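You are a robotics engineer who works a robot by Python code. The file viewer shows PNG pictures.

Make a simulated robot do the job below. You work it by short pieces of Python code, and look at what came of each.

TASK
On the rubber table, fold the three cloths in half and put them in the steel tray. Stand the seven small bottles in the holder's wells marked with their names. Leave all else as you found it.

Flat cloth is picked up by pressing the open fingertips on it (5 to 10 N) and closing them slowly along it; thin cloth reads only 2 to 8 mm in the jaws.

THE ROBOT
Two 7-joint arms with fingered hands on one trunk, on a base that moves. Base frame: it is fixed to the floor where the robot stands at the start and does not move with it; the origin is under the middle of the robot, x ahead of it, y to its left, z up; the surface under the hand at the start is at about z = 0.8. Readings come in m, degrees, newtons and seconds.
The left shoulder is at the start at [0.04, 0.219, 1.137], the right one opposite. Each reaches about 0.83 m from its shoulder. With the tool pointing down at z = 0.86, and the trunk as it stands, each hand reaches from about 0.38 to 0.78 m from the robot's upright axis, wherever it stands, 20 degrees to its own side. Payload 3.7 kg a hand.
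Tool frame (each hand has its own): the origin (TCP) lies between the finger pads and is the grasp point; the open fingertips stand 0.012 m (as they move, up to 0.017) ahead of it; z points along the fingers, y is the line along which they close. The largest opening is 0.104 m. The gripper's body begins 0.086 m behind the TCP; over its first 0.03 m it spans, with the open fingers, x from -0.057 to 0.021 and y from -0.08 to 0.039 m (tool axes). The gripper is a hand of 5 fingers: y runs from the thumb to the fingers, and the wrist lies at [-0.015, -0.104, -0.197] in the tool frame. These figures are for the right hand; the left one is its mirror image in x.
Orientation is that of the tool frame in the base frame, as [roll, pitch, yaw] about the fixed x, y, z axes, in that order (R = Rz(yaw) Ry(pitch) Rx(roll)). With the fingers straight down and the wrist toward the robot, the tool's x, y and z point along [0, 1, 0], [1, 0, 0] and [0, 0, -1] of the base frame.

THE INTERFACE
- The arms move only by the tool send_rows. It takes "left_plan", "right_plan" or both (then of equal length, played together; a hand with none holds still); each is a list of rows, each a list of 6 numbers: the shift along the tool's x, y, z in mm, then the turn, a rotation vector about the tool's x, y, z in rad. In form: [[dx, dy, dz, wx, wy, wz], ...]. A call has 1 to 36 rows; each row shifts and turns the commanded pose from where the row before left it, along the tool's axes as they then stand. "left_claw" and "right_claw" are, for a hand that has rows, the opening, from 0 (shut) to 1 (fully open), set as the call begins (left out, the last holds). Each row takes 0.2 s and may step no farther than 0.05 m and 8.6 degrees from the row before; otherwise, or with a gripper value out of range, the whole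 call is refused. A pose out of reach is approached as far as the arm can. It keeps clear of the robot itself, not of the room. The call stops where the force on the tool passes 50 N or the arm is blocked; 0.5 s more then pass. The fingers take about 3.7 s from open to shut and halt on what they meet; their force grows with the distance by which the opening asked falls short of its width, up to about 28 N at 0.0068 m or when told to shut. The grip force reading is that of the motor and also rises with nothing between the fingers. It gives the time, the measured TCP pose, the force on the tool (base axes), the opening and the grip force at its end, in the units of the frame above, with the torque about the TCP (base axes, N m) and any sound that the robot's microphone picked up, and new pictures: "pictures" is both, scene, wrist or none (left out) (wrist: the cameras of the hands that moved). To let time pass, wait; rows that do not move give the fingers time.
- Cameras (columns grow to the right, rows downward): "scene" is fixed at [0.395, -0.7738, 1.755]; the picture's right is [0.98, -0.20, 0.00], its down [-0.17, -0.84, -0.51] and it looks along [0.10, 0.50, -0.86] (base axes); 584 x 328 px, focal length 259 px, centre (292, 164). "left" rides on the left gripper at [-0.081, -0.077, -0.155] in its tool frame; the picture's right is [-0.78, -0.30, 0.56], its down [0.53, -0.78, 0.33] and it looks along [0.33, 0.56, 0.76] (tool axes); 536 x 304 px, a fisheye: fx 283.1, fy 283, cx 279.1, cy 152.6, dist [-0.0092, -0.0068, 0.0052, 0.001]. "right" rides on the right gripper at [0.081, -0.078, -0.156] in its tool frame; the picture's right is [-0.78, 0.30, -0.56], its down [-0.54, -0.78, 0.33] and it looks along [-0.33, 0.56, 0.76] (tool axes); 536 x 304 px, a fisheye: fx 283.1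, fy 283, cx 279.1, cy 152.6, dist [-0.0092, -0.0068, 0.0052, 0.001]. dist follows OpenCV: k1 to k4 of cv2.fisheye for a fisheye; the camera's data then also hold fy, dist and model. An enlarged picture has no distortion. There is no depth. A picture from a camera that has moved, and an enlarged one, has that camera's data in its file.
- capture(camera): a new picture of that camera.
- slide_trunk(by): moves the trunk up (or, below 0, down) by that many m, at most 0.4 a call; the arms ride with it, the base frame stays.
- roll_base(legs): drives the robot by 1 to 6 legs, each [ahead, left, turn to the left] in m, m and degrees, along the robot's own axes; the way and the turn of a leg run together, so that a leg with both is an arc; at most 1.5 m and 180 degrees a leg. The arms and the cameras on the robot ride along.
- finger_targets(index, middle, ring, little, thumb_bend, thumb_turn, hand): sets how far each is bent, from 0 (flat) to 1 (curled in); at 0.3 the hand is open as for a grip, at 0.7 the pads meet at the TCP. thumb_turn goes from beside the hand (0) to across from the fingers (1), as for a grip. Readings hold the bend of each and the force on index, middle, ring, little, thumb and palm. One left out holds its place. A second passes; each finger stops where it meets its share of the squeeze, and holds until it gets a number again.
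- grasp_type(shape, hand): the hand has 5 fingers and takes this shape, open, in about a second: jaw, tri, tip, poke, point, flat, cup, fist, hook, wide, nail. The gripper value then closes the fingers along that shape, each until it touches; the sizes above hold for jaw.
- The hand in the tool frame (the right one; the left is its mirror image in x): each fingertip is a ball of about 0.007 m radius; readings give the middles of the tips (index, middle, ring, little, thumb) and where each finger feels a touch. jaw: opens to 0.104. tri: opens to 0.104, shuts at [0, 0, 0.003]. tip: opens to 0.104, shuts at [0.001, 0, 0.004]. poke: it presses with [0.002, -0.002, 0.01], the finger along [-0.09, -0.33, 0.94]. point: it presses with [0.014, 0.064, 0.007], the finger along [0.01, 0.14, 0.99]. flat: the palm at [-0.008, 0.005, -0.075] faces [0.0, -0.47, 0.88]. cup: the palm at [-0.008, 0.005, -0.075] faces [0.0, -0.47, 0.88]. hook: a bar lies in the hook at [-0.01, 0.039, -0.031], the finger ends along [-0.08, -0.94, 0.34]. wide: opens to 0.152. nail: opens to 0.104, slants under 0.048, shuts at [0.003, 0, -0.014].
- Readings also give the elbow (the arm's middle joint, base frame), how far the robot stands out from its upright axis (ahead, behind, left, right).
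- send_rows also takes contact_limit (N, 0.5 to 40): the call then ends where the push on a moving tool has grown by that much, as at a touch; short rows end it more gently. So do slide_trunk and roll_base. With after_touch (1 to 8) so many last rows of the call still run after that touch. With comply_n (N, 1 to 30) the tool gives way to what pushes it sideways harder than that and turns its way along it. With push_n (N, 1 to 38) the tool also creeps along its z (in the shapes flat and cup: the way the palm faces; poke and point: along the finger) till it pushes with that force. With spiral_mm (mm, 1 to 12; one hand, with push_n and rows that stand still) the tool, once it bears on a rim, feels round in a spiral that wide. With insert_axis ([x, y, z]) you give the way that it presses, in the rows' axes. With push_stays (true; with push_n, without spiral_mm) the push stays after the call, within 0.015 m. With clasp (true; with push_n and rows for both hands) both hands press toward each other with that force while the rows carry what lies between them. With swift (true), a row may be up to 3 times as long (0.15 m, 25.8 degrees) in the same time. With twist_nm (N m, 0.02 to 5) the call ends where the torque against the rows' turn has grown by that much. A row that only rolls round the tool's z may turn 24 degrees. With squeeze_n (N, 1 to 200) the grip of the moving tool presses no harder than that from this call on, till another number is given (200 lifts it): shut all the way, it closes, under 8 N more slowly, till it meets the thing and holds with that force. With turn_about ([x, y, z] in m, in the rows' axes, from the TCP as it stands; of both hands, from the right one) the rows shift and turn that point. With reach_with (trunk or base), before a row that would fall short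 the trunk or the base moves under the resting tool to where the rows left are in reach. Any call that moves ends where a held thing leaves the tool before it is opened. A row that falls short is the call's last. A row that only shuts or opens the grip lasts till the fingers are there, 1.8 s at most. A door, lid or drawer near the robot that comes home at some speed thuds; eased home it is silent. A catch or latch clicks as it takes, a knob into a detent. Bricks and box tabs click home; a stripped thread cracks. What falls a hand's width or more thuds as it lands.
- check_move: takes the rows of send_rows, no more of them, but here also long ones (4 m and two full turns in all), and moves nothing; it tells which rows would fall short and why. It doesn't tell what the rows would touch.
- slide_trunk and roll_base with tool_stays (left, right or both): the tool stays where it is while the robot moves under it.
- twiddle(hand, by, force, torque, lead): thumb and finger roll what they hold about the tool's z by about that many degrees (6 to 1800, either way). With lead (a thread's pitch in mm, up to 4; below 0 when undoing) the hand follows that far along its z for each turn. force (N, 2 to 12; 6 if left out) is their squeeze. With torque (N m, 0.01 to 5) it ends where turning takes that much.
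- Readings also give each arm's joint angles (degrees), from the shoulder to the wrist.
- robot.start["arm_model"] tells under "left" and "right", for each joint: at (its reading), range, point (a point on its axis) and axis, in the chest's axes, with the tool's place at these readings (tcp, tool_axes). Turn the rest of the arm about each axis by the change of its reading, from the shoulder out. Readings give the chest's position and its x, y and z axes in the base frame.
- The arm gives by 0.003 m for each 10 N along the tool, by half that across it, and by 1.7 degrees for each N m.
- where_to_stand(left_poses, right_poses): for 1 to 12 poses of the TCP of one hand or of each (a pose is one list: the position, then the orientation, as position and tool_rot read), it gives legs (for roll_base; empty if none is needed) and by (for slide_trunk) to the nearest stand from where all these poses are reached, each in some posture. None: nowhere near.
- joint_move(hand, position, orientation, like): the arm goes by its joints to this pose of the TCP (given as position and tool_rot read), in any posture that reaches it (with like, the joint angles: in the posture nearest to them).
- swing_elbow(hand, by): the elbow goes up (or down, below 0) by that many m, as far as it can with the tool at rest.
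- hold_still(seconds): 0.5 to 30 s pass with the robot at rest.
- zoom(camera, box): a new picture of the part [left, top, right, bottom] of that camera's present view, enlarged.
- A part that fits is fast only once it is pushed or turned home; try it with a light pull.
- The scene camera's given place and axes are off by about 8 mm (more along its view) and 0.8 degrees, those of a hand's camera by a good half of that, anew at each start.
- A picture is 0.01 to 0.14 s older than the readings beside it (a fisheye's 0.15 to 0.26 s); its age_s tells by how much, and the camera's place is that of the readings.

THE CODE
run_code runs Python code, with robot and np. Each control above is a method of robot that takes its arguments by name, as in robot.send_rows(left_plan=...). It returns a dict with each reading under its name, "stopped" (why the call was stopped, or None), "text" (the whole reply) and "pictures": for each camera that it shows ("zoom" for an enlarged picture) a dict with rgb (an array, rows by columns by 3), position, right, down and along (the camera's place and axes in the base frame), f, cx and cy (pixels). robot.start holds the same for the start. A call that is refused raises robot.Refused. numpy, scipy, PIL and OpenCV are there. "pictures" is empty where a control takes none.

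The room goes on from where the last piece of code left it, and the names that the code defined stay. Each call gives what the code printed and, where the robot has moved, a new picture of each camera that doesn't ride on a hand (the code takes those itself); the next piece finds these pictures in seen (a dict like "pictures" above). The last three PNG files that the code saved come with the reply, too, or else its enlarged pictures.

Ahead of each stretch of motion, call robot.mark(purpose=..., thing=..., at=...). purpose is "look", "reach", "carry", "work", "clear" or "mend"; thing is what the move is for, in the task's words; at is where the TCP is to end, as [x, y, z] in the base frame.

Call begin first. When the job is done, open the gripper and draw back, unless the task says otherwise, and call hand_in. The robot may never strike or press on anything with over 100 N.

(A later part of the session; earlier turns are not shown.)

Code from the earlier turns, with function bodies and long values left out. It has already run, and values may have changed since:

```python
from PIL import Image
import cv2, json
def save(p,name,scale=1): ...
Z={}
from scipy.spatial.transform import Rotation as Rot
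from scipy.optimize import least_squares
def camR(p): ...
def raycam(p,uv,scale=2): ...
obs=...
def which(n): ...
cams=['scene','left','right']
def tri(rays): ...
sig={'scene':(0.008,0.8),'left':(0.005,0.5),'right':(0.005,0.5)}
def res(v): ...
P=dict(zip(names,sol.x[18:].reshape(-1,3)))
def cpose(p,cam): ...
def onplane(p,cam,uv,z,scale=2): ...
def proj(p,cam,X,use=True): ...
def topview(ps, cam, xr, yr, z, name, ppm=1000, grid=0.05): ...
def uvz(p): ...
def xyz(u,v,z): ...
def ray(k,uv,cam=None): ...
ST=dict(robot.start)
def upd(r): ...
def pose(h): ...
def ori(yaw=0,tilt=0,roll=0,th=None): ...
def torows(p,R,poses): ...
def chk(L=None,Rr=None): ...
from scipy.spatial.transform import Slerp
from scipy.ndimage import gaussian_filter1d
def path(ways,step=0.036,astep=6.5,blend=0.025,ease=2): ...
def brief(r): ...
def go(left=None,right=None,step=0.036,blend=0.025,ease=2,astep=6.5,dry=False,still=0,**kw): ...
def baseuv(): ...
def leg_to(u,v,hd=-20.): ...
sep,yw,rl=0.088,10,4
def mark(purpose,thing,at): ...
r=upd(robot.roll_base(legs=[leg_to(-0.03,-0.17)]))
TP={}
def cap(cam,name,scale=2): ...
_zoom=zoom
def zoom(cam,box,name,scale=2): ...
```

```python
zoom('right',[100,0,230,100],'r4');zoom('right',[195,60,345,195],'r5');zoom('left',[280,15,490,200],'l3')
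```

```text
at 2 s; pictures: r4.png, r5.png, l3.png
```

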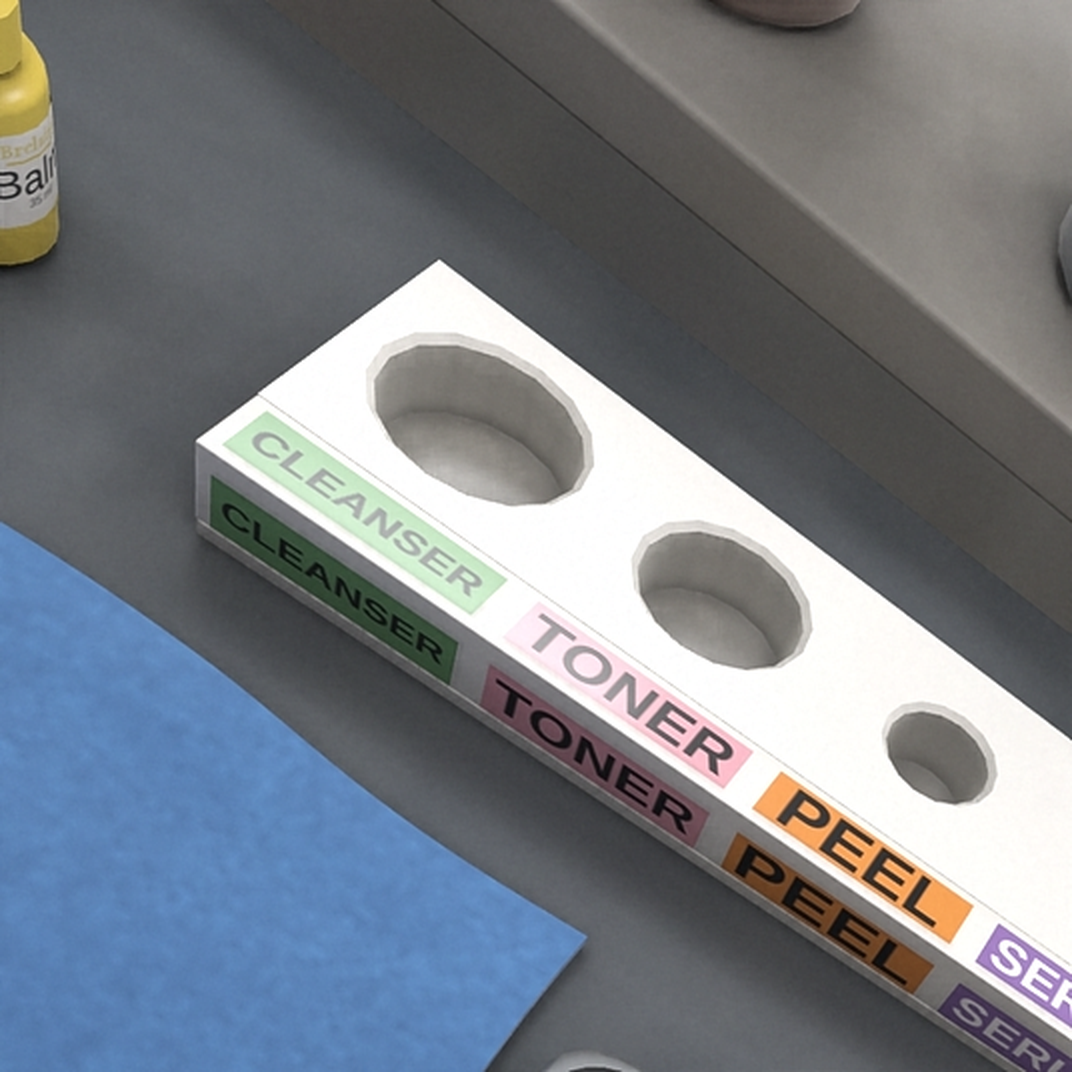

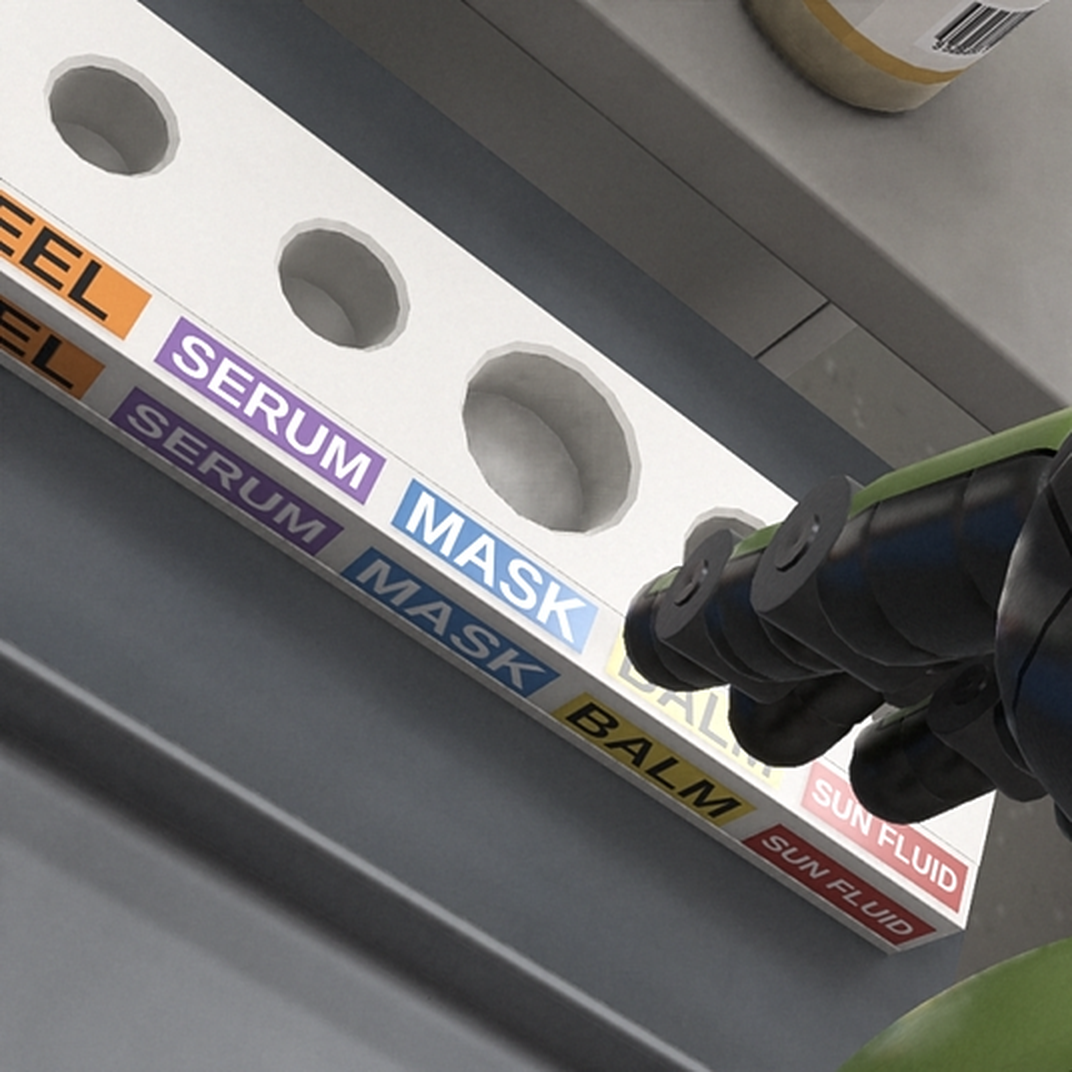

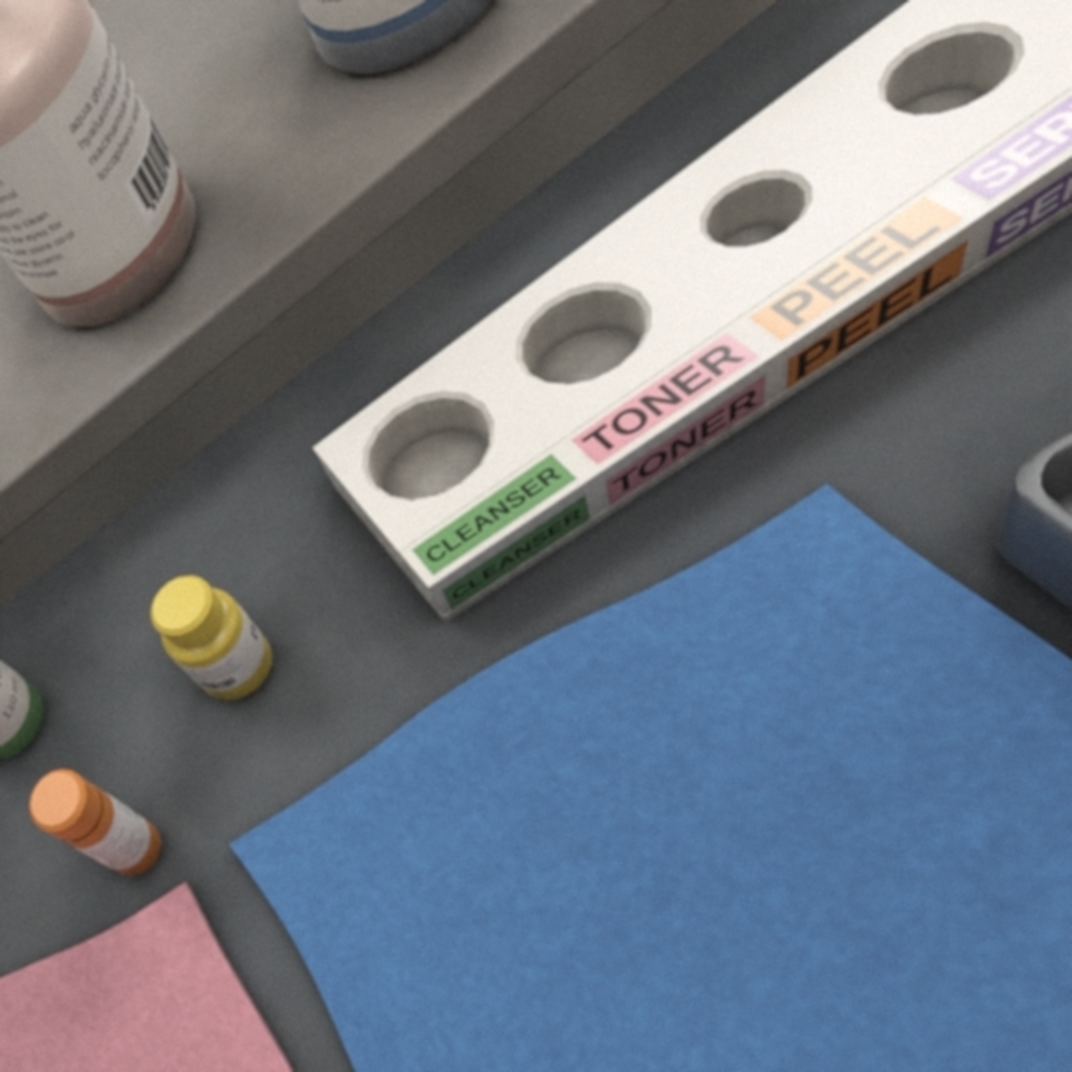

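```python
def add(n,**kw): obs.setdefault(n,{}).update(kw)
add('wellC',r4=(479,419),l3=(428,445));add('wellT',r4=(722,595),l3=(584,333),h1=(644,265))
add('wellP',r4=(939,753),r5=(112,116),l3=(756,208),h1=(629,413));add('wellS',r5=(343,284),l3=(951,68),h1=(613,573))
add('wellM',r5=(550,438),h2=(643,116));add('wellB',h2=(625,300));add('wellF',h2=(605,500))
add('hFL',r4=(440,260),l3=(313,449));add('hNL',r4=(196,440),l3=(430,587));add('hNR',r5=(965,926),h2=(429,579));add('hFR',h2=(700,621))
add('bFR',r4=(587,936),l3=(827,484),h1=(407,310));add('bFL',l3=(231,845));add('pFR',l3=(186,883));add('yellow',l3=(182,602));add('orange',l3=(58,797))
add('bNR',R1=(126,476));add('wFL',c1=(830,76));add('wNR',L0=(774,541));add('pNL',L0=(810,529))
P['bNR']=xyz(0.325,-0.157,0.795)
for n,v in zip('TPSMBF',[-0.132,-0.2,-0.27,-0.34,-0.41,-0.48]): P['well'+n]=xyz(0.68,v,0.822)
CL=['pFR','bFL','pFL','wFR','wNL','pNR','bNL','bFR','bNR','wFL','wNR','pNL']
HO=['hFL','hNL','hNR','hFR']+['well'+n for n in 'CTPSMBF']
def pkey(k): return (which(k),)+tuple(np.round(TP[k][0],3))
def BA(extra=None):
    global CC,PO,P
    names=list(obs);pk=sorted({pkey(k) for n in names for k in obs[n] if k in TP})
    rc={(n,k):raycam(Z[k],uv) for n in names for k,uv in obs[n].items()}
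    CR={k:camR(Z[k]) for n in names for k in obs[n]}
    n0=18+6*len(pk)
    def res(v):
        r=[];X=v[n0:].reshape(-1,3)
        for i,c in enumerate(cams):
            r+=list(v[6*i:6*i+3]/sig[c][0]*1.5)+list(v[6*i+3:6*i+6]/np.radians(sig[c][1])*1.5)
        for j in range(len(pk)):
            w=v[18+6*j:24+6*j];r+=list(w[:3]/0.002)+list(w[3:]/np.radians(0.25))
        cp={}
        for k in CR:
            i=cams.index(which(k));R=CR[k];o=Z[k]['position']
            o=o+R@v[6*i:6*i+3];R=R@Rot.from_rotvec(v[6*i+3:6*i+6]).as_matrix()
            if k in TP:
                j=pk.index(pkey(k));w=v[18+6*j:24+6*j];Q=Rot.from_rotvec(w[3:]).as_matrix();o=TP[k][0]+Q@(o-TP[k][0])+w[:3];R=Q@R
            cp[k]=(o,R)
        for n,x in zip(names,X):
            for k in obs[n]:
                o,R=cp[k];d=R.T@(x-o);d/=np.linalg.norm(d)
                s=0.0005 if k not in TP else (0.003 if Z[k].get('model')=='fisheye' else 0.001)
                r+=list((d-rc[n,k])/s)
        for G in(CL,HO):
            zs=np.array([X[names.index(n)][2] for n in G]);r+=list((zs-zs.mean())/0.0005)
        if extra:r+=extra(dict(zip(names,X)))
        return np.array(r)
    sol=least_squares(res,np.r_[np.zeros(n0),np.array([P[n] for n in names]).ravel()],loss='soft_l1')
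    CC={c:sol.x[6*i:6*i+6] for i,c in enumerate(cams)};PO={k:sol.x[18+6*j:24+6*j] for j,k in enumerate(pk)}
    P.update(dict(zip(names,sol.x[n0:].reshape(-1,3))))
    print('cost',sol.cost)
    for c in CC:print(c,(CC[c][:3]*1000).round(1),np.degrees(CC[c][3:]).round(2))
    for c in PO:print(c,(uvz(PO[c][:3])*1000).round(1),np.degrees(PO[c][3:]).round(2))
def cpose(p,cam):
    c=CC[cam];R=camR(p);return p['position']+R@c[:3],R@Rot.from_rotvec(c[3:]).as_matrix()
BA()
for n in obs:print(n,uvz(P[n]).round(4))
```

```text
cost 17.742985619091158
scene [-0.5  5.   0.5] [-0.3   0.03 -0.91]
left [-0.3  5.8 -3.9] [-0.05  0.38  0.27]
right [ 0.9 -5.2  2.7] [ 0.03  0.3  -0.06]
('left', np.float64(0.467), np.float64(-0.076), np.float64(1.054)) [-0.5  0.  -0.4] [-0.01  0.05 -0.09]
('left', np.float64(0.494), np.float64(0.261), np.float64(1.053)) [-0.9 -0.   0.9] [-0.04  0.04 -0.08]
('right', np.float64(0.282), np.float64(-0.424), np.float64(1.042)) [ 0.5  0.4 -0.4] [-0.13  0.05 -0.06]
('right', np.float64(0.439), np.float64(-0.13), np.float64(1.041)) [1.  0.  0.3] [ 0.   -0.02  0.02]
green [0.7109 0.1706 0.8964]
orange [0.6049 0.1355 0.8656]
yellow [0.6589 0.0528 0.8559]
red [0.6213 0.4135 0.8862]
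pink [0.7064 0.4095 0.9065]
blue [0.6786 0.3321 0.861 ]
purple [0.6674 0.5122 0.8753]
pFR [0.5751 0.1204 0.7954]
bFL [0.5796 0.0945 0.7955]
pFL [0.5748 0.3736 0.7954]
wFR [0.5701 0.3996 0.7954]
hFL [ 0.7139 -0.029   0.823 ]
hNL [ 0.6186 -0.0312  0.8228]
wellC [ 0.6776 -0.0642  0.8228]
wNL [0.3153 0.653  0.7954]
pNR [0.3206 0.1219 0.7954]
bNL [0.3245 0.0958 0.7954]
wellT [ 0.6789 -0.1331  0.823 ]
wellP [ 0.6801 -0.2021  0.823 ]
wellS [ 0.6812 -0.2712  0.823 ]
wellM [ 0.6823 -0.3399  0.8227]
wellB [ 0.6837 -0.4088  0.8229]
wellF [ 0.6847 -0.4779  0.8229]
hNR [ 0.6268 -0.513   0.823 ]
hFR [ 0.7222 -0.5112  0.8229]
bFR [ 0.5801 -0.158   0.7953]
bNR [ 0.3248 -0.1559  0.7954]
wFL [0.5699 0.6528 0.7954]
wNR [0.3143 0.4018 0.7954]
pNL [0.3197 0.3748 0.7954]
at 2 s; pictures: none, as the robot has not moved
```

```python
def tips(h):
    p,R=pose(h);return p+np.array(ST[h+'_fingertips'])@R.T
def overlay(name,cam,pts,rad=0.007,use=True,scale=2,out=None,col=(255,0,0),im=None):
    p=Z[name]
    if im is None: im=np.array(Image.open(name+'.png').convert('RGB'))
    uv=proj(p,cam,pts,use)*scale;o,R=cpose(p,cam)
    for x,q in zip(pts,uv):
        r=p['f']*scale*rad/((x-o)@R[:,2]);cv2.circle(im,(int(q[0]*8),int(q[1]*8)),int(r*8),col,1,cv2.LINE_AA,3)
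    Image.fromarray(im).save(out or name+'o.png');return im
for h,n,b in(('right','rf',[215,110,355,304]),('left','lf',[195,110,335,304])):
    zoom(h,b,n);im=overlay(n,h,tips(h),use=False);overlay(n,h,tips(h),use=True,col=(0,255,255),im=im)
```

```text
at 2 s; pictures: rfo.png, lf.png, lfo.png
```

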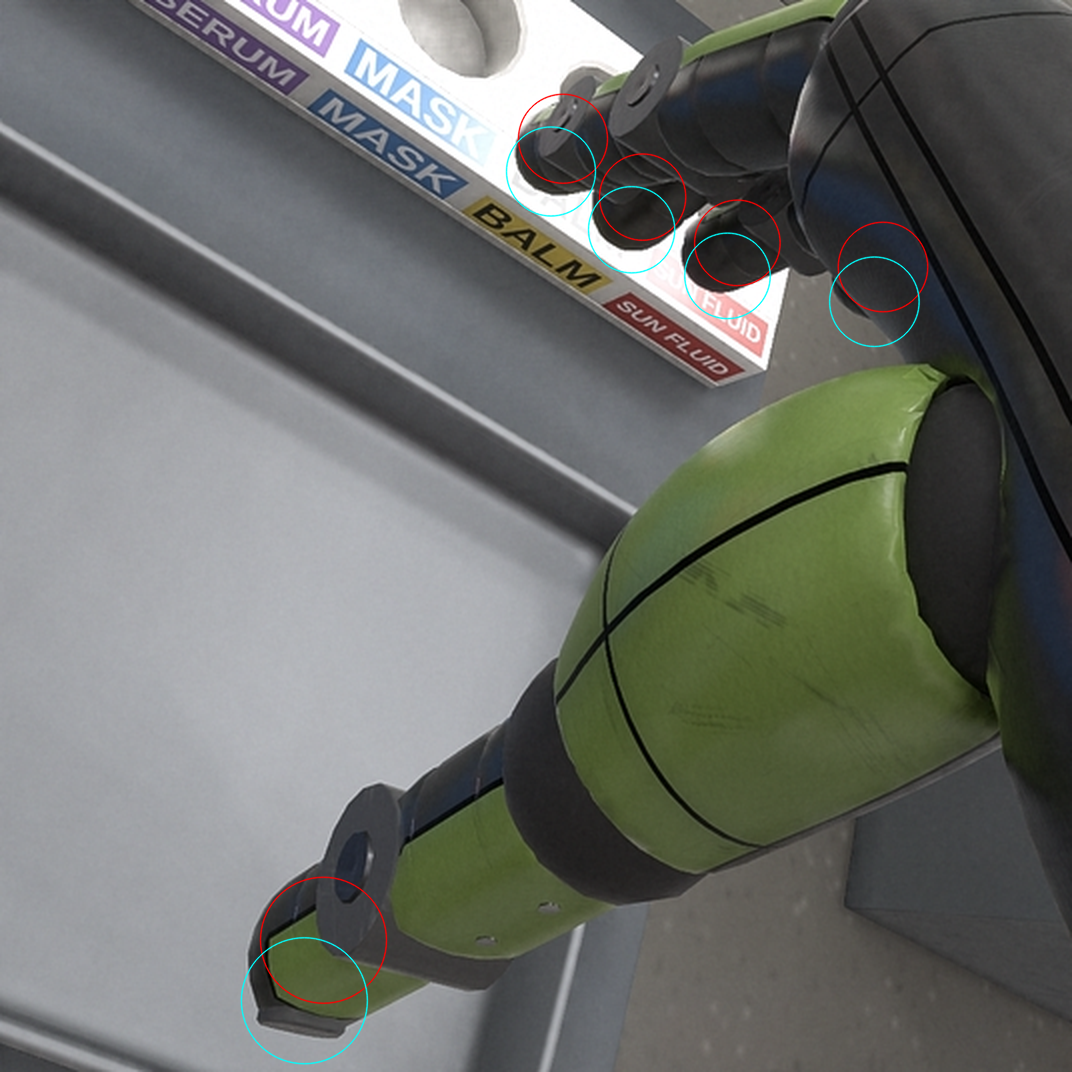

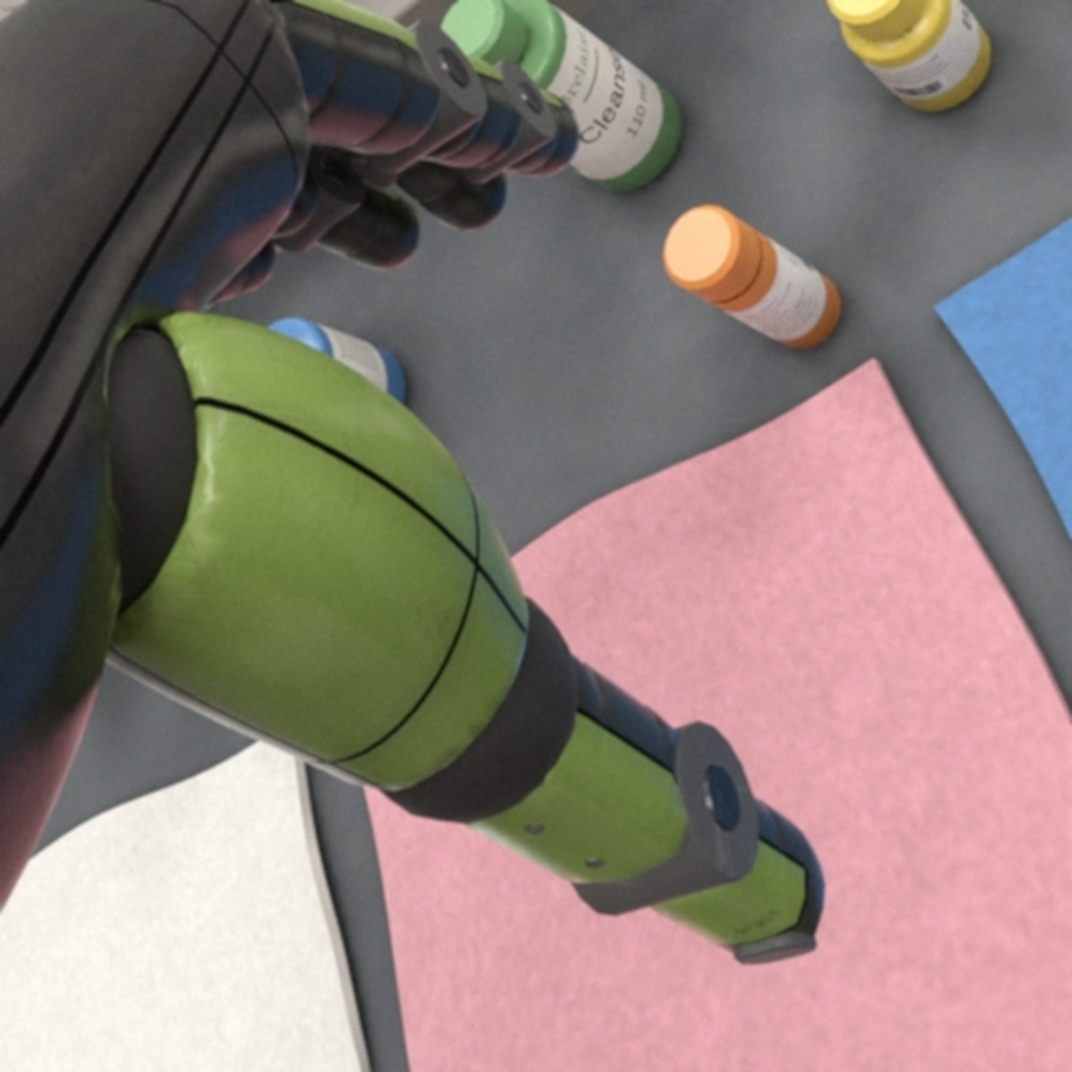

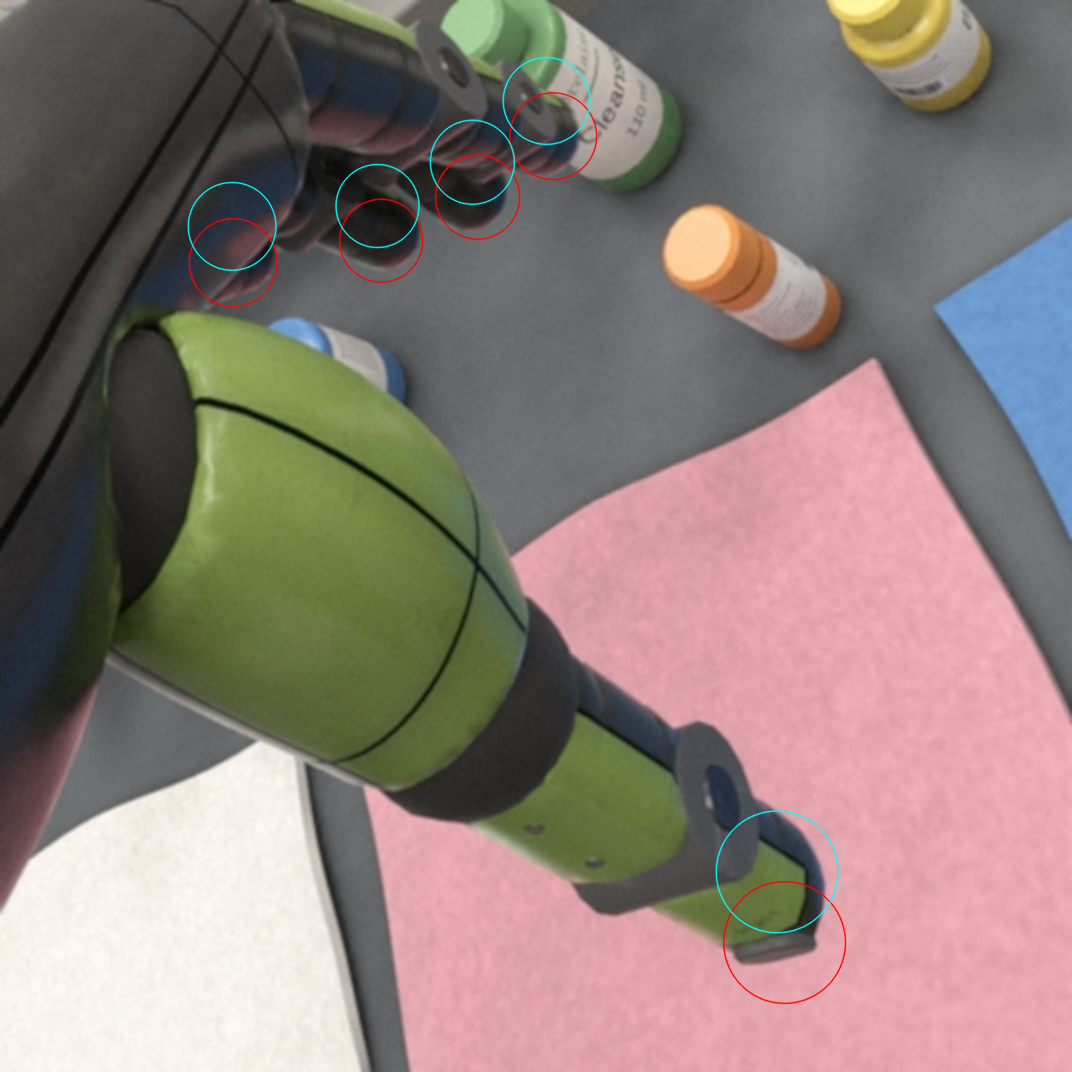

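```python
FT=[]
for h,k,uvs in(('right','rf',{0:(558,152),1:(635,207),2:(724,250),4:(310,965)}),('left','lf',{0:(540,135),1:(466,187),2:(378,227),4:(766,898)})):
    T=tips(h)
    for i,uv in uvs.items():FT.append((h,k,T[i],uv))
def BA(verbose=True):
    global CC,PO,P,TO
    names=list(obs);pk=sorted({pkey(k) for n in names for k in obs[n] if k in TP})
    rc={(n,k):raycam(Z[k],uv) for n in names for k,uv in obs[n].items()}
    CR={k:camR(Z[k]) for n in names for k in obs[n]}
    ft=[(cams.index(h),camR(Z[k]).T@(x-Z[k]['position']),raycam(Z[k],uv)) for h,k,x,uv in FT]
    n1=30;n0=n1+6*len(pk)
    def res(v):
        r=[];X=v[n0:].reshape(-1,3)
        for i,c in enumerate(cams):
            r+=list(v[6*i:6*i+3]/sig[c][0]*1.7)+list(v[6*i+3:6*i+6]/np.radians(sig[c][1])*1.7)
        for i in(0,1): r+=list(v[18+6*i:21+6*i]/0.0025)+list(v[21+6*i:24+6*i]/np.radians(0.3))
        for j in range(len(pk)):
            w=v[n1+6*j:n1+6+6*j];r+=list(w[:3]/0.0012)+list(w[3:]/np.radians(0.2))
        for i,xc,d0 in ft:
            d=Rot.from_rotvec(v[6*i+3:6*i+6]).as_matrix().T@(xc-v[6*i:6*i+3]);r+=list((d/np.linalg.norm(d)-d0)/0.005)
        cp={}
        for k in CR:
            i=cams.index(which(k));R=CR[k];o=Z[k]['position']
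            o=o+R@v[6*i:6*i+3];R=R@Rot.from_rotvec(v[6*i+3:6*i+6]).as_matrix()
            if k in TP:
                j=pk.index(pkey(k));w=v[n1+6*j:n1+6+6*j]+v[12+6*i:18+6*i];Q=Rot.from_rotvec(w[3:]).as_matrix();o=TP[k][0]+Q@(o-TP[k][0])+w[:3];R=Q@R
            cp[k]=(o,R)
        for n,x in zip(names,X):
            for k in obs[n]:
                o,R=cp[k];d=R.T@(x-o);d/=np.linalg.norm(d)
                s=0.0005 if k not in TP else (0.003 if Z[k].get('model')=='fisheye' else 0.001)
                r+=list((d-rc[n,k])/s)
        for G in(CL,HO):
            zs=np.array([X[names.index(n)][2] for n in G]);r+=list((zs-zs.mean())/0.0005)
        return np.array(r)
    sol=least_squares(res,np.r_[np.zeros(n0),np.array([P[n] for n in names]).ravel()],loss='soft_l1',x_scale=0.003)
    v=sol.x;CC={c:v[6*i:6*i+6] for i,c in enumerate(cams)};TO={'left':v[18:24],'right':v[24:30]}
    PO={k:v[n1+6*j:n1+6+6*j]+TO[k[0]] for j,k in enumerate(pk)}
    P.update(dict(zip(names,v[n0:].reshape(-1,3))))
    print('cost',sol.cost)
    if verbose:
        for c in CC:print(c,(CC[c][:3]*1000).round(1),np.degrees(CC[c][3:]).round(2))
        for c in TO:print('TO',c,(uvz(TO[c][:3])*1000).round(1),np.degrees(TO[c][3:]).round(2))
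        for c in PO:print(c[0],uvz(np.array(c[1:])).round(3),(uvz(PO[c][:3])*1000).round(1),np.degrees(PO[c][3:]).round(2))
BA()
for n in obs:print(n,uvz(P[n]).round(4))
```

```text
cost 20.279664443785784
scene [-1.2  5.3  0.1] [-0.31  0.03 -0.78]
left [ 0.9  1.7 -5.3] [-0.06  0.27  0.22]
right [ 0.6 -1.9  1.3] [-0.01  0.24  0.  ]
TO left [-2.4  0.9 -0.5] [-0.01  0.14 -0.22]
TO right [3.5 0.6 1.1] [-0.13  0.02 -0.09]
left [0.465 0.088 1.054] [-2.5  1.4 -1. ] [ 0.05  0.16 -0.24]
left [0.375 0.414 1.053] [-2.8  0.6 -0.2] [-0.08  0.18 -0.29]
right [ 0.41  -0.302  1.042] [3.5 0.5 0.9] [-0.22  0.07 -0.14]
right [0.457 0.028 1.041] [4.  0.7 1.6] [-0.1  -0.03 -0.07]
green [0.7107 0.1682 0.8976]
orange [0.6047 0.1334 0.867 ]
yellow [0.6585 0.0507 0.8573]
red [0.6217 0.4108 0.8875]
pink [0.7066 0.4067 0.9077]
blue [0.6787 0.3295 0.8623]
purple [0.6679 0.5093 0.8766]
pFR [0.5748 0.1185 0.797 ]
bFL [0.5793 0.0926 0.7971]
pFL [0.5751 0.3711 0.797 ]
wFR [0.5705 0.3971 0.797 ]
hFL [ 0.7131 -0.0311  0.8245]
hNL [ 0.618  -0.033   0.8244]
wellC [ 0.6769 -0.0661  0.8243]
wNL [0.3166 0.6507 0.797 ]
pNR [0.3207 0.1206 0.797 ]
bNL [0.3245 0.0945 0.797 ]
wellT [ 0.678  -0.1349  0.8245]
wellP [ 0.679  -0.2037  0.8246]
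wellS [ 0.68   -0.2727  0.8246]
wellM [ 0.681  -0.3413  0.8242]
wellB [ 0.6822 -0.41    0.8245]
wellF [ 0.6831 -0.479   0.8245]
hNR [ 0.6253 -0.514   0.8246]
hFR [ 0.7204 -0.5124  0.8245]
bFR [ 0.5793 -0.1596  0.797 ]
bNR [ 0.3245 -0.1568  0.797 ]
wFL [0.5708 0.6496 0.797 ]
wNR [0.3152 0.3999 0.797 ]
pNL [0.3205 0.3729 0.797 ]
at 2 s; pictures: none, as the robot has not moved
```

```python
def pair(u,v,z,tilt=0,sep=0.085,yw=10,rl=4,du=0):
    L=(xyz(u+du,v+sep,z)-TO['left'][:3],ori(-yw,tilt,-rl));Rr=(xyz(u-du,v-sep,z)-TO['right'][:3],ori(yw,tilt,rl));return L,Rr
def go2(prs,**kw): return go(left=[p[0] for p in prs],right=[p[1] for p in prs],**kw)
prs=[pair(0.452,-0.032,0.90),pair(0.452,-0.032,0.822)]
print(go2(prs,dry=True))
mark('reach','blue cloth',xyz(0.452,-0.032,0.81))
r=go2(prs,left_claw=0.72,right_claw=0.72)
for h in('left','right'):print(ST[h+'_fingertips'],[uvz(t).round(4) for t in tips(h)],ST[h+'_elbow'],ST[h+'_joint angles'])
cap('left','La');cap('right','Ra');zoom('scene',[215,110,335,215],'sa')
```

```text
(11, 'every row is in reach\nleft fingertips at the last pose, as now bent (base frame): [[0.492, -0.14, 0.82], [0.501, -0.126, 0.818], [0.511, -0.111, 0.821], [0.516, -0.096, 0.839], [0.394, -0.076, 0.821]]\nright fingertips at the last pose, as now bent (base frame): [[0.439, -0.267, 0.819], [0.437, -0.284, 0.817], [0.434, -0.301, 0.82], [0.429, -0.316, 0.838], [0.323, -0.253, 0.82]]')
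t=5.2 stopped=None
 left uvz=[0.4545 0.0525 0.8234] rot=[-179.7, 4.1, 60.0] F(uvz)=[ 0.2 -0.3  0.1] w=0.0740 g=0.0 ff=[0.0, 0.0, 0.0, 0.1, 0.0, 0.0]
 right uvz=[ 0.4475 -0.1163  0.8224] rot=[-180.0, -3.8, 79.8] F(uvz)=[-0.1  0.2 -0.4] w=0.0756 g=0.0 ff=[0.1, 0.0, 0.0, 0.0, 0.0, 0.1]
[[-0.0059, 0.0435, 0.0048], [0.0105, 0.0448, 0.0037], [0.0263, 0.0451, 0.0004], [0.0416, 0.0461, -0.0142], [-0.0006, -0.0451, 0.0026]] [array([0.4963, 0.0388, 0.8188]), array([0.5004, 0.0548, 0.8187]), array([0.5035, 0.0705, 0.8209]), array([0.5074, 0.0864, 0.8343]), array([0.41  , 0.0596, 0.8211])] [0.246, 0.2369, 1.0139] [45.0, 57.5, -56.9, 114.1, 44.7, -62.7, 45.3]
[[0.0056, 0.0437, 0.0036], [-0.0109, 0.0452, 0.0035], [-0.0264, 0.0454, -0.0002], [-0.0413, 0.0451, -0.0139], [-0.0003, -0.0448, 0.0034]] [array([ 0.4895, -0.1031,  0.8192]), array([ 0.4938, -0.1191,  0.8182]), array([ 0.4967, -0.1345,  0.8208]), array([ 0.4991, -0.1501,  0.8335]), array([ 0.4033, -0.124 ,  0.819 ])] [0.146, -0.531, 1.08] [80.3, 14.3, -100.9, 100.5, 40.2, -71.0, 90.0]
at 5 s; pictures: scene, La.png, Ra.png, sa.png
```

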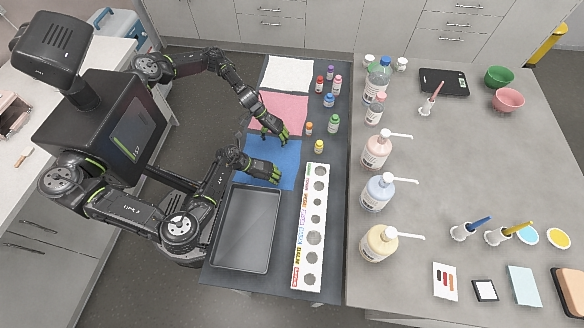

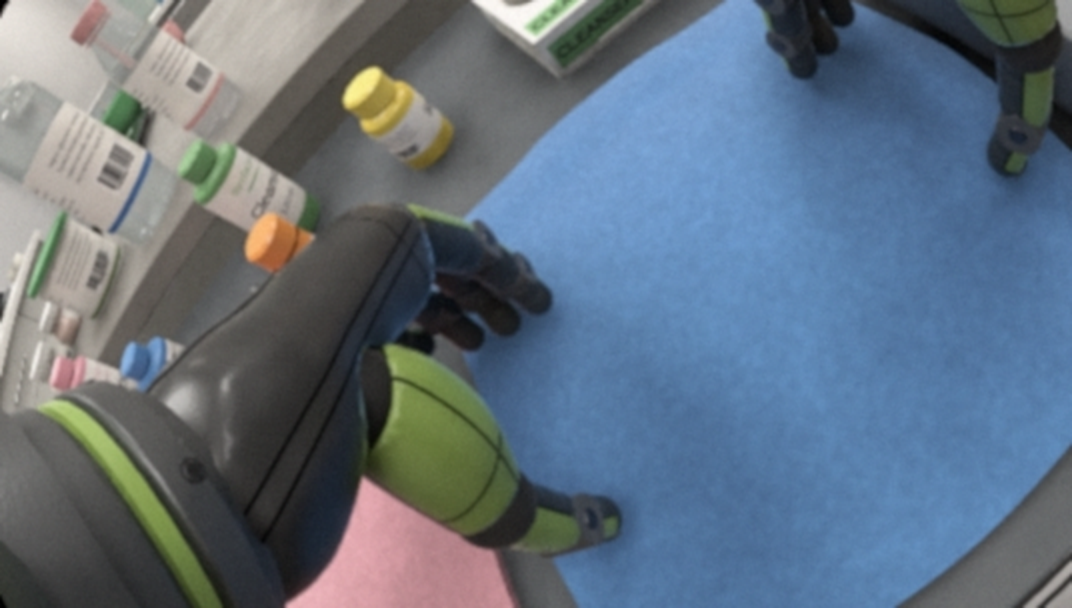

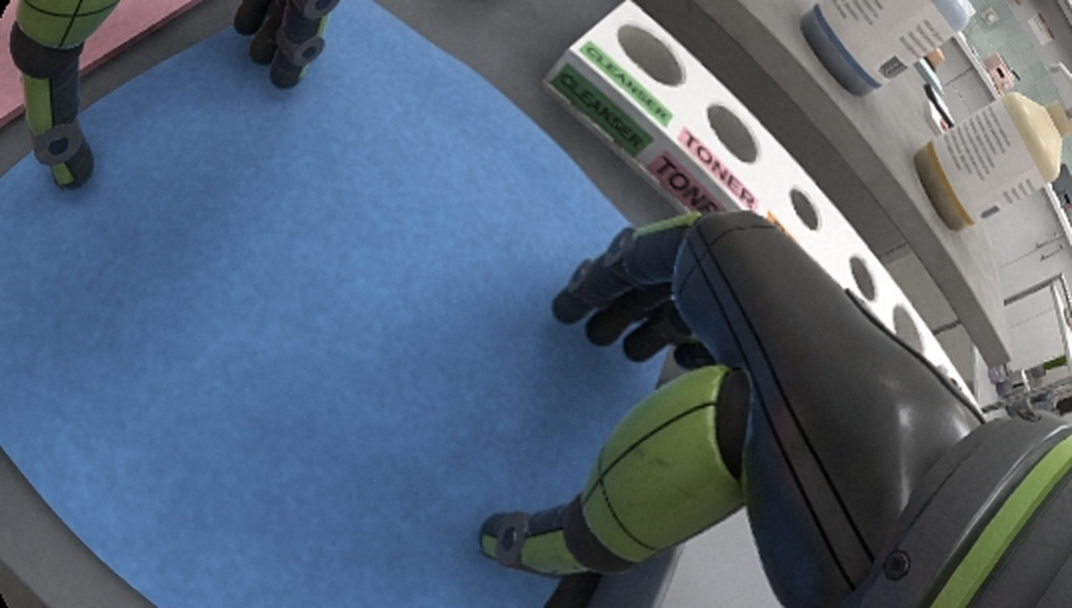

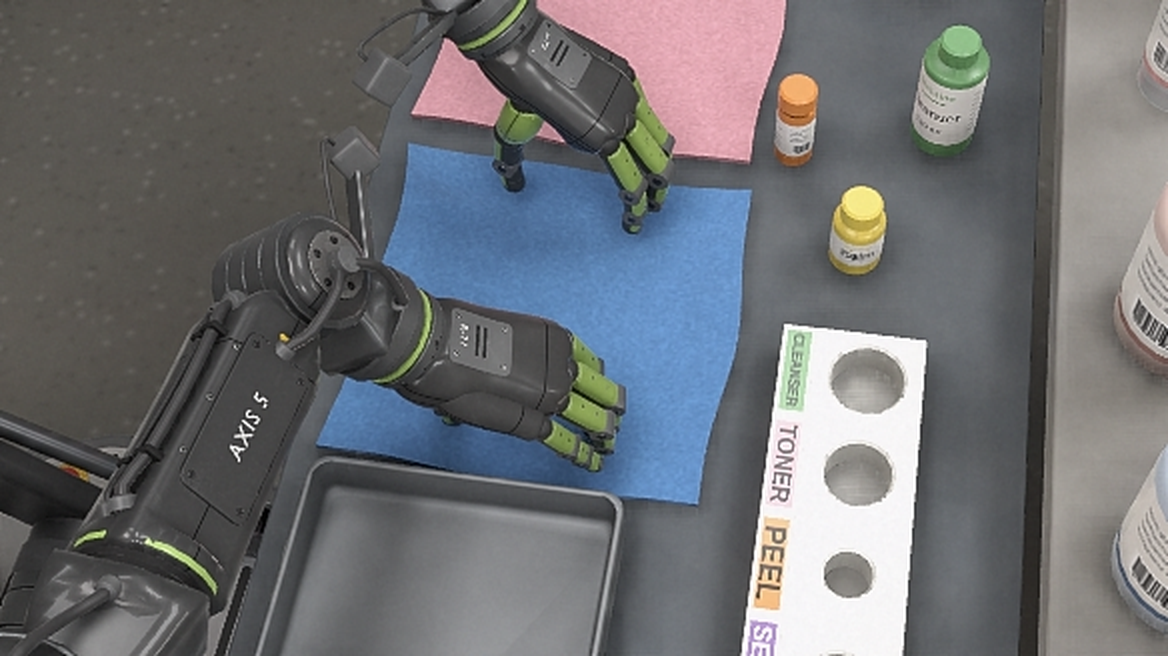

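```python
Z6=[0.]*6
mark('reach','blue cloth',xyz(0.452,-0.032,0.806))
rows=[[0,0,3,0,0,0],[0,0,2,0,0,0]]+[Z6]*6
r=upd(robot.send_rows(left_plan=rows,right_plan=rows,push_n=7));print(brief(r));print([l for l in r['text'].split('\n') if not l.startswith(('left_','right_'))])
for h in('left','right'):print([uvz(t).round(4) for t in tips(h)])
```

```text
t=7.4 stopped=None
 left uvz=[0.4551 0.0523 0.8157] rot=[179.5, 4.1, 60.0] F(uvz)=[ 0.8 -0.4  5.5] w=0.0751 g=10.6 ff=[0.0, 0.0, 0.1, 0.0, 0.0, 0.0]
 right uvz=[ 0.4487 -0.1166  0.8132] rot=[179.6, -3.8, 79.6] F(uvz)=[-1.6 -2.4  8.6] w=0.0751 g=0.0 ff=[0.1, 0.0, 0.1, 0.0, 0.1, 0.1]
['clock: 7.4', "left joints allow a turn about the tool's z of: [200.0, -130.0]", "right joints allow a turn about the tool's z of: [120.0, -50.0]", 'trunk travel left (down, up): [-0.374, 0.097]', 'robot x, y, heading: [-0.0824, -0.1498, -20.1]', 'stands out: [0.56, 0.36, 0.55, 0.34]', 'chest position: [-0.0838, -0.1505, 1.1364]', 'chest axes: [[0.9399, -0.3416, -0.0004], [0.3416, 0.9399, -0.0007], [0.0006, 0.0005, 1.0]]']
[array([0.4964, 0.0382, 0.8121]), array([0.4997, 0.0556, 0.8112]), array([0.501 , 0.0715, 0.8139]), array([0.503 , 0.0874, 0.8263]), array([0.4111, 0.0597, 0.8124])]
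[array([ 0.4909, -0.1035,  0.8103]), array([ 0.4945, -0.1186,  0.808 ]), array([ 0.4979, -0.135 ,  0.812 ]), array([ 0.5001, -0.1506,  0.8246]), array([ 0.4031, -0.1234,  0.8099])]
at 8 s; pictures: scene
```

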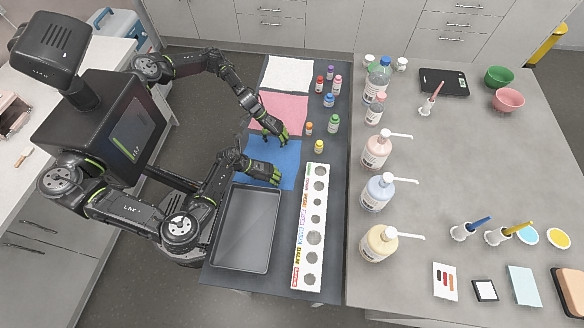

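```python
mark('work','blue cloth',xyz(0.452,-0.032,0.812))
rows=[Z6]*8
r=upd(robot.send_rows(left_plan=rows,right_plan=rows,push_n=7,left_claw=0,right_claw=0));print(brief(r));print([l for l in r['text'].split('\n') if not l.startswith(('left_','right_'))][:3])
for h in('left','right'):print([uvz(t).round(4) for t in tips(h)])
cap('left','La');cap('right','Ra');zoom('scene',[215,110,335,215],'sa')
```

```text
t=10.5 stopped=stopped in row 1 (left hand): the held thing left the tool; the commanded pose is now the measured one
 left uvz=[0.4574 0.0504 0.8161] rot=[179.1, 4.4, 59.6] F(uvz)=[ 0.6 -1.3  2.4] w=0.0000 g=0.2 ff=[0.0, 0.0, 0.1, 0.1, 0.1, 0.0]
 right uvz=[ 0.4501 -0.1148  0.8144] rot=[179.3, -3.8, 80.0] F(uvz)=[1.8 0.8 3.7] w=0.0259 g=27.9 ff=[0.1, 0.0, 0.0, 0.1, 0.1, 0.0]
['clock: 10.5', "left joints allow a turn about the tool's z of: [200.0, -130.0]", "right joints allow a turn about the tool's z of: [120.0, -50.0]"]
[array([0.4628, 0.0436, 0.8119]), array([0.4693, 0.0589, 0.8119]), array([0.4617, 0.0765, 0.8137]), array([0.4669, 0.0933, 0.825 ]), array([0.4548, 0.0522, 0.8136])]
[array([ 0.4553, -0.1065,  0.8127]), array([ 0.4788, -0.1214,  0.8119]), array([ 0.4757, -0.138 ,  0.8127]), array([ 0.4795, -0.1537,  0.8232]), array([ 0.4428, -0.1141,  0.8166])]
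at 12 s; pictures: scene, La.png, Ra.png, sa.png
```

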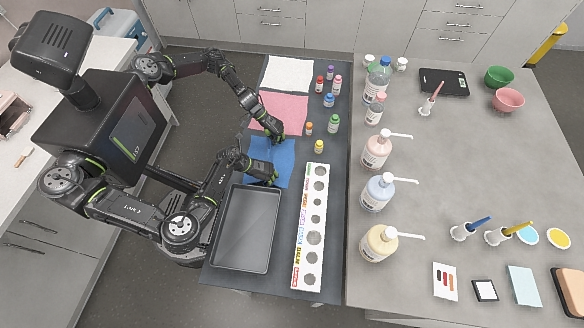

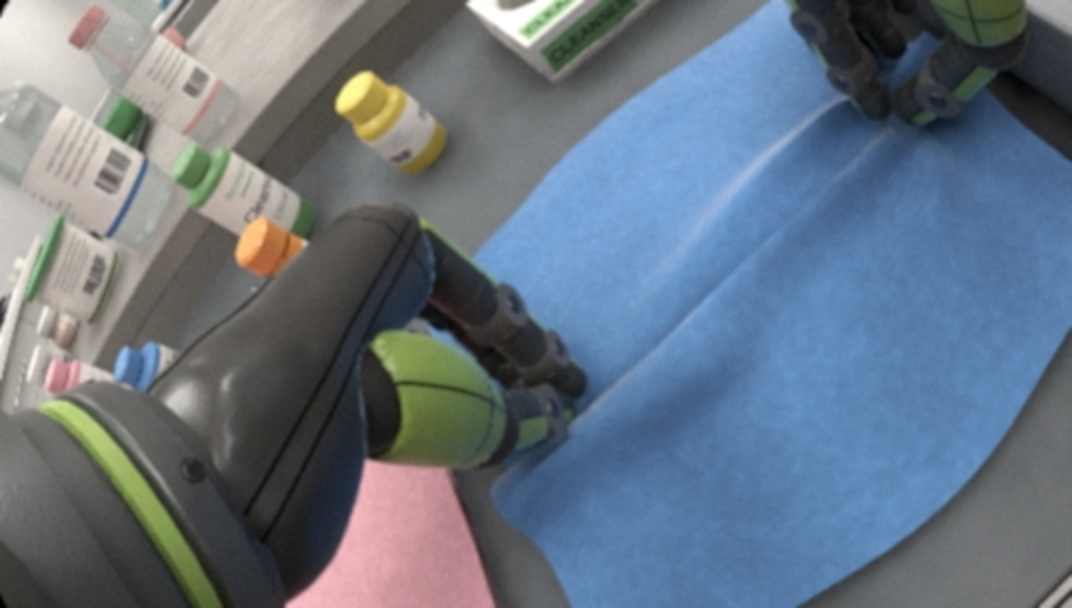

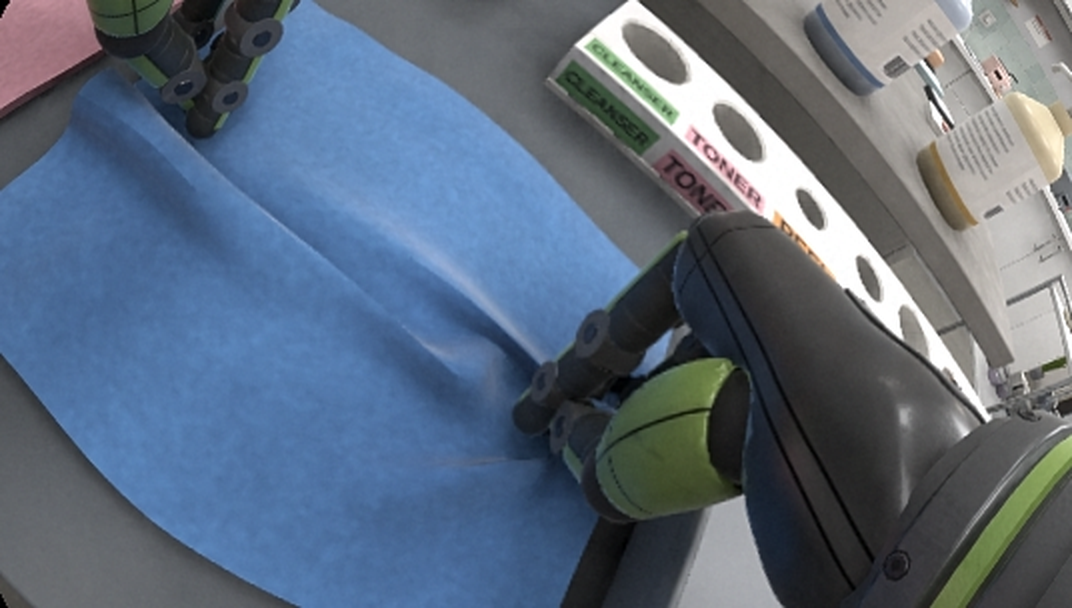

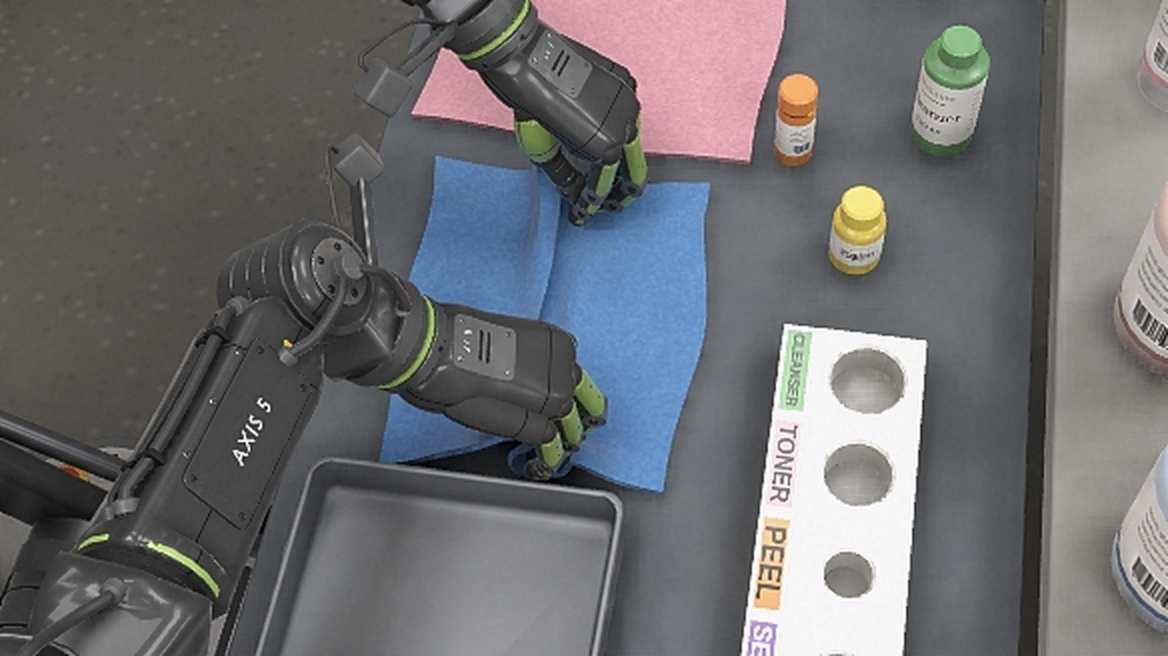

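```python
print(r['text'])
zoom('left',[370,0,536,100],'l9');zoom('right',[0,0,170,130],'r9');zoom('scene',[240,130,300,192],'s9')
```

```text
clock: 10.5
left_position: [0.447, -0.1091, 0.8161]
left_tool_rot: [179.1, 4.4, 59.6]
left_contact_force: [0.1, -1.4, 2.4]
left_wrist_torque: [0.04, -0.02, 0.02]
left_width: 0.0
left_grip_force: 0.2
left_shape: jaw
left_bend: [0.69, 0.68, 0.72, 0.72, 0.7, 1.0]
left_finger forces: [0.0, 0.0, 0.1, 0.1, 0.1, 0.0]
left_fingertips: [[-0.0053, 0.0065, 0.0047], [0.0108, 0.0102, 0.0035], [0.0266, -0.0005, 0.0004], [0.0431, 0.0018, -0.0122], [0.0015, -0.0029, 0.0023]]
left_joint angles: [43.7, 57.1, -56.9, 113.4, 43.0, -60.6, 45.4]
left_elbow: [0.244, 0.237, 1.0098]
right_position: [0.3837, -0.2618, 0.8144]
right_tool_rot: [179.3, -3.8, 80.0]
right_contact_force: [2.0, 0.1, 3.7]
right_wrist_torque: [-0.09, -0.13, 0.05]
right_width: 0.0259
right_grip_force: 27.9
right_shape: jaw
right_bend: [0.71, 0.55, 0.6, 0.6, 0.62, 1.0]
right_finger forces: [0.1, 0.0, 0.0, 0.1, 0.1, 0.0]
right_fingertips: [[0.0071, 0.0065, 0.0023], [-0.0117, 0.0271, 0.0021], [-0.0274, 0.0212, 0.0001], [-0.0428, 0.0223, -0.0114], [0.0021, -0.007, -0.0022]]
right_joint angles: [79.1, 14.0, -101.2, 99.5, 38.4, -70.4, 90.1]
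right_elbow: [0.1459, -0.529, 1.0741]
left joints allow a turn about the tool's z of: [200.0, -130.0]
right joints allow a turn about the tool's z of: [120.0, -50.0]
trunk travel left (down, up): [-0.374, 0.097]
robot x, y, heading: [-0.0825, -0.1497, -20.0]
stands out: [0.55, 0.36, 0.56, 0.34]
chest position: [-0.0822, -0.1501, 1.1363]
chest axes: [[0.94, -0.3411, -0.002], [0.341, 0.94, -0.0016], [0.0024, 0.0008, 1.0]]
stopped in row 1 (left hand): the held thing left the tool; the commanded pose is now the measured one
at 12 s; pictures: l9.png, r9.png, s9.png
```

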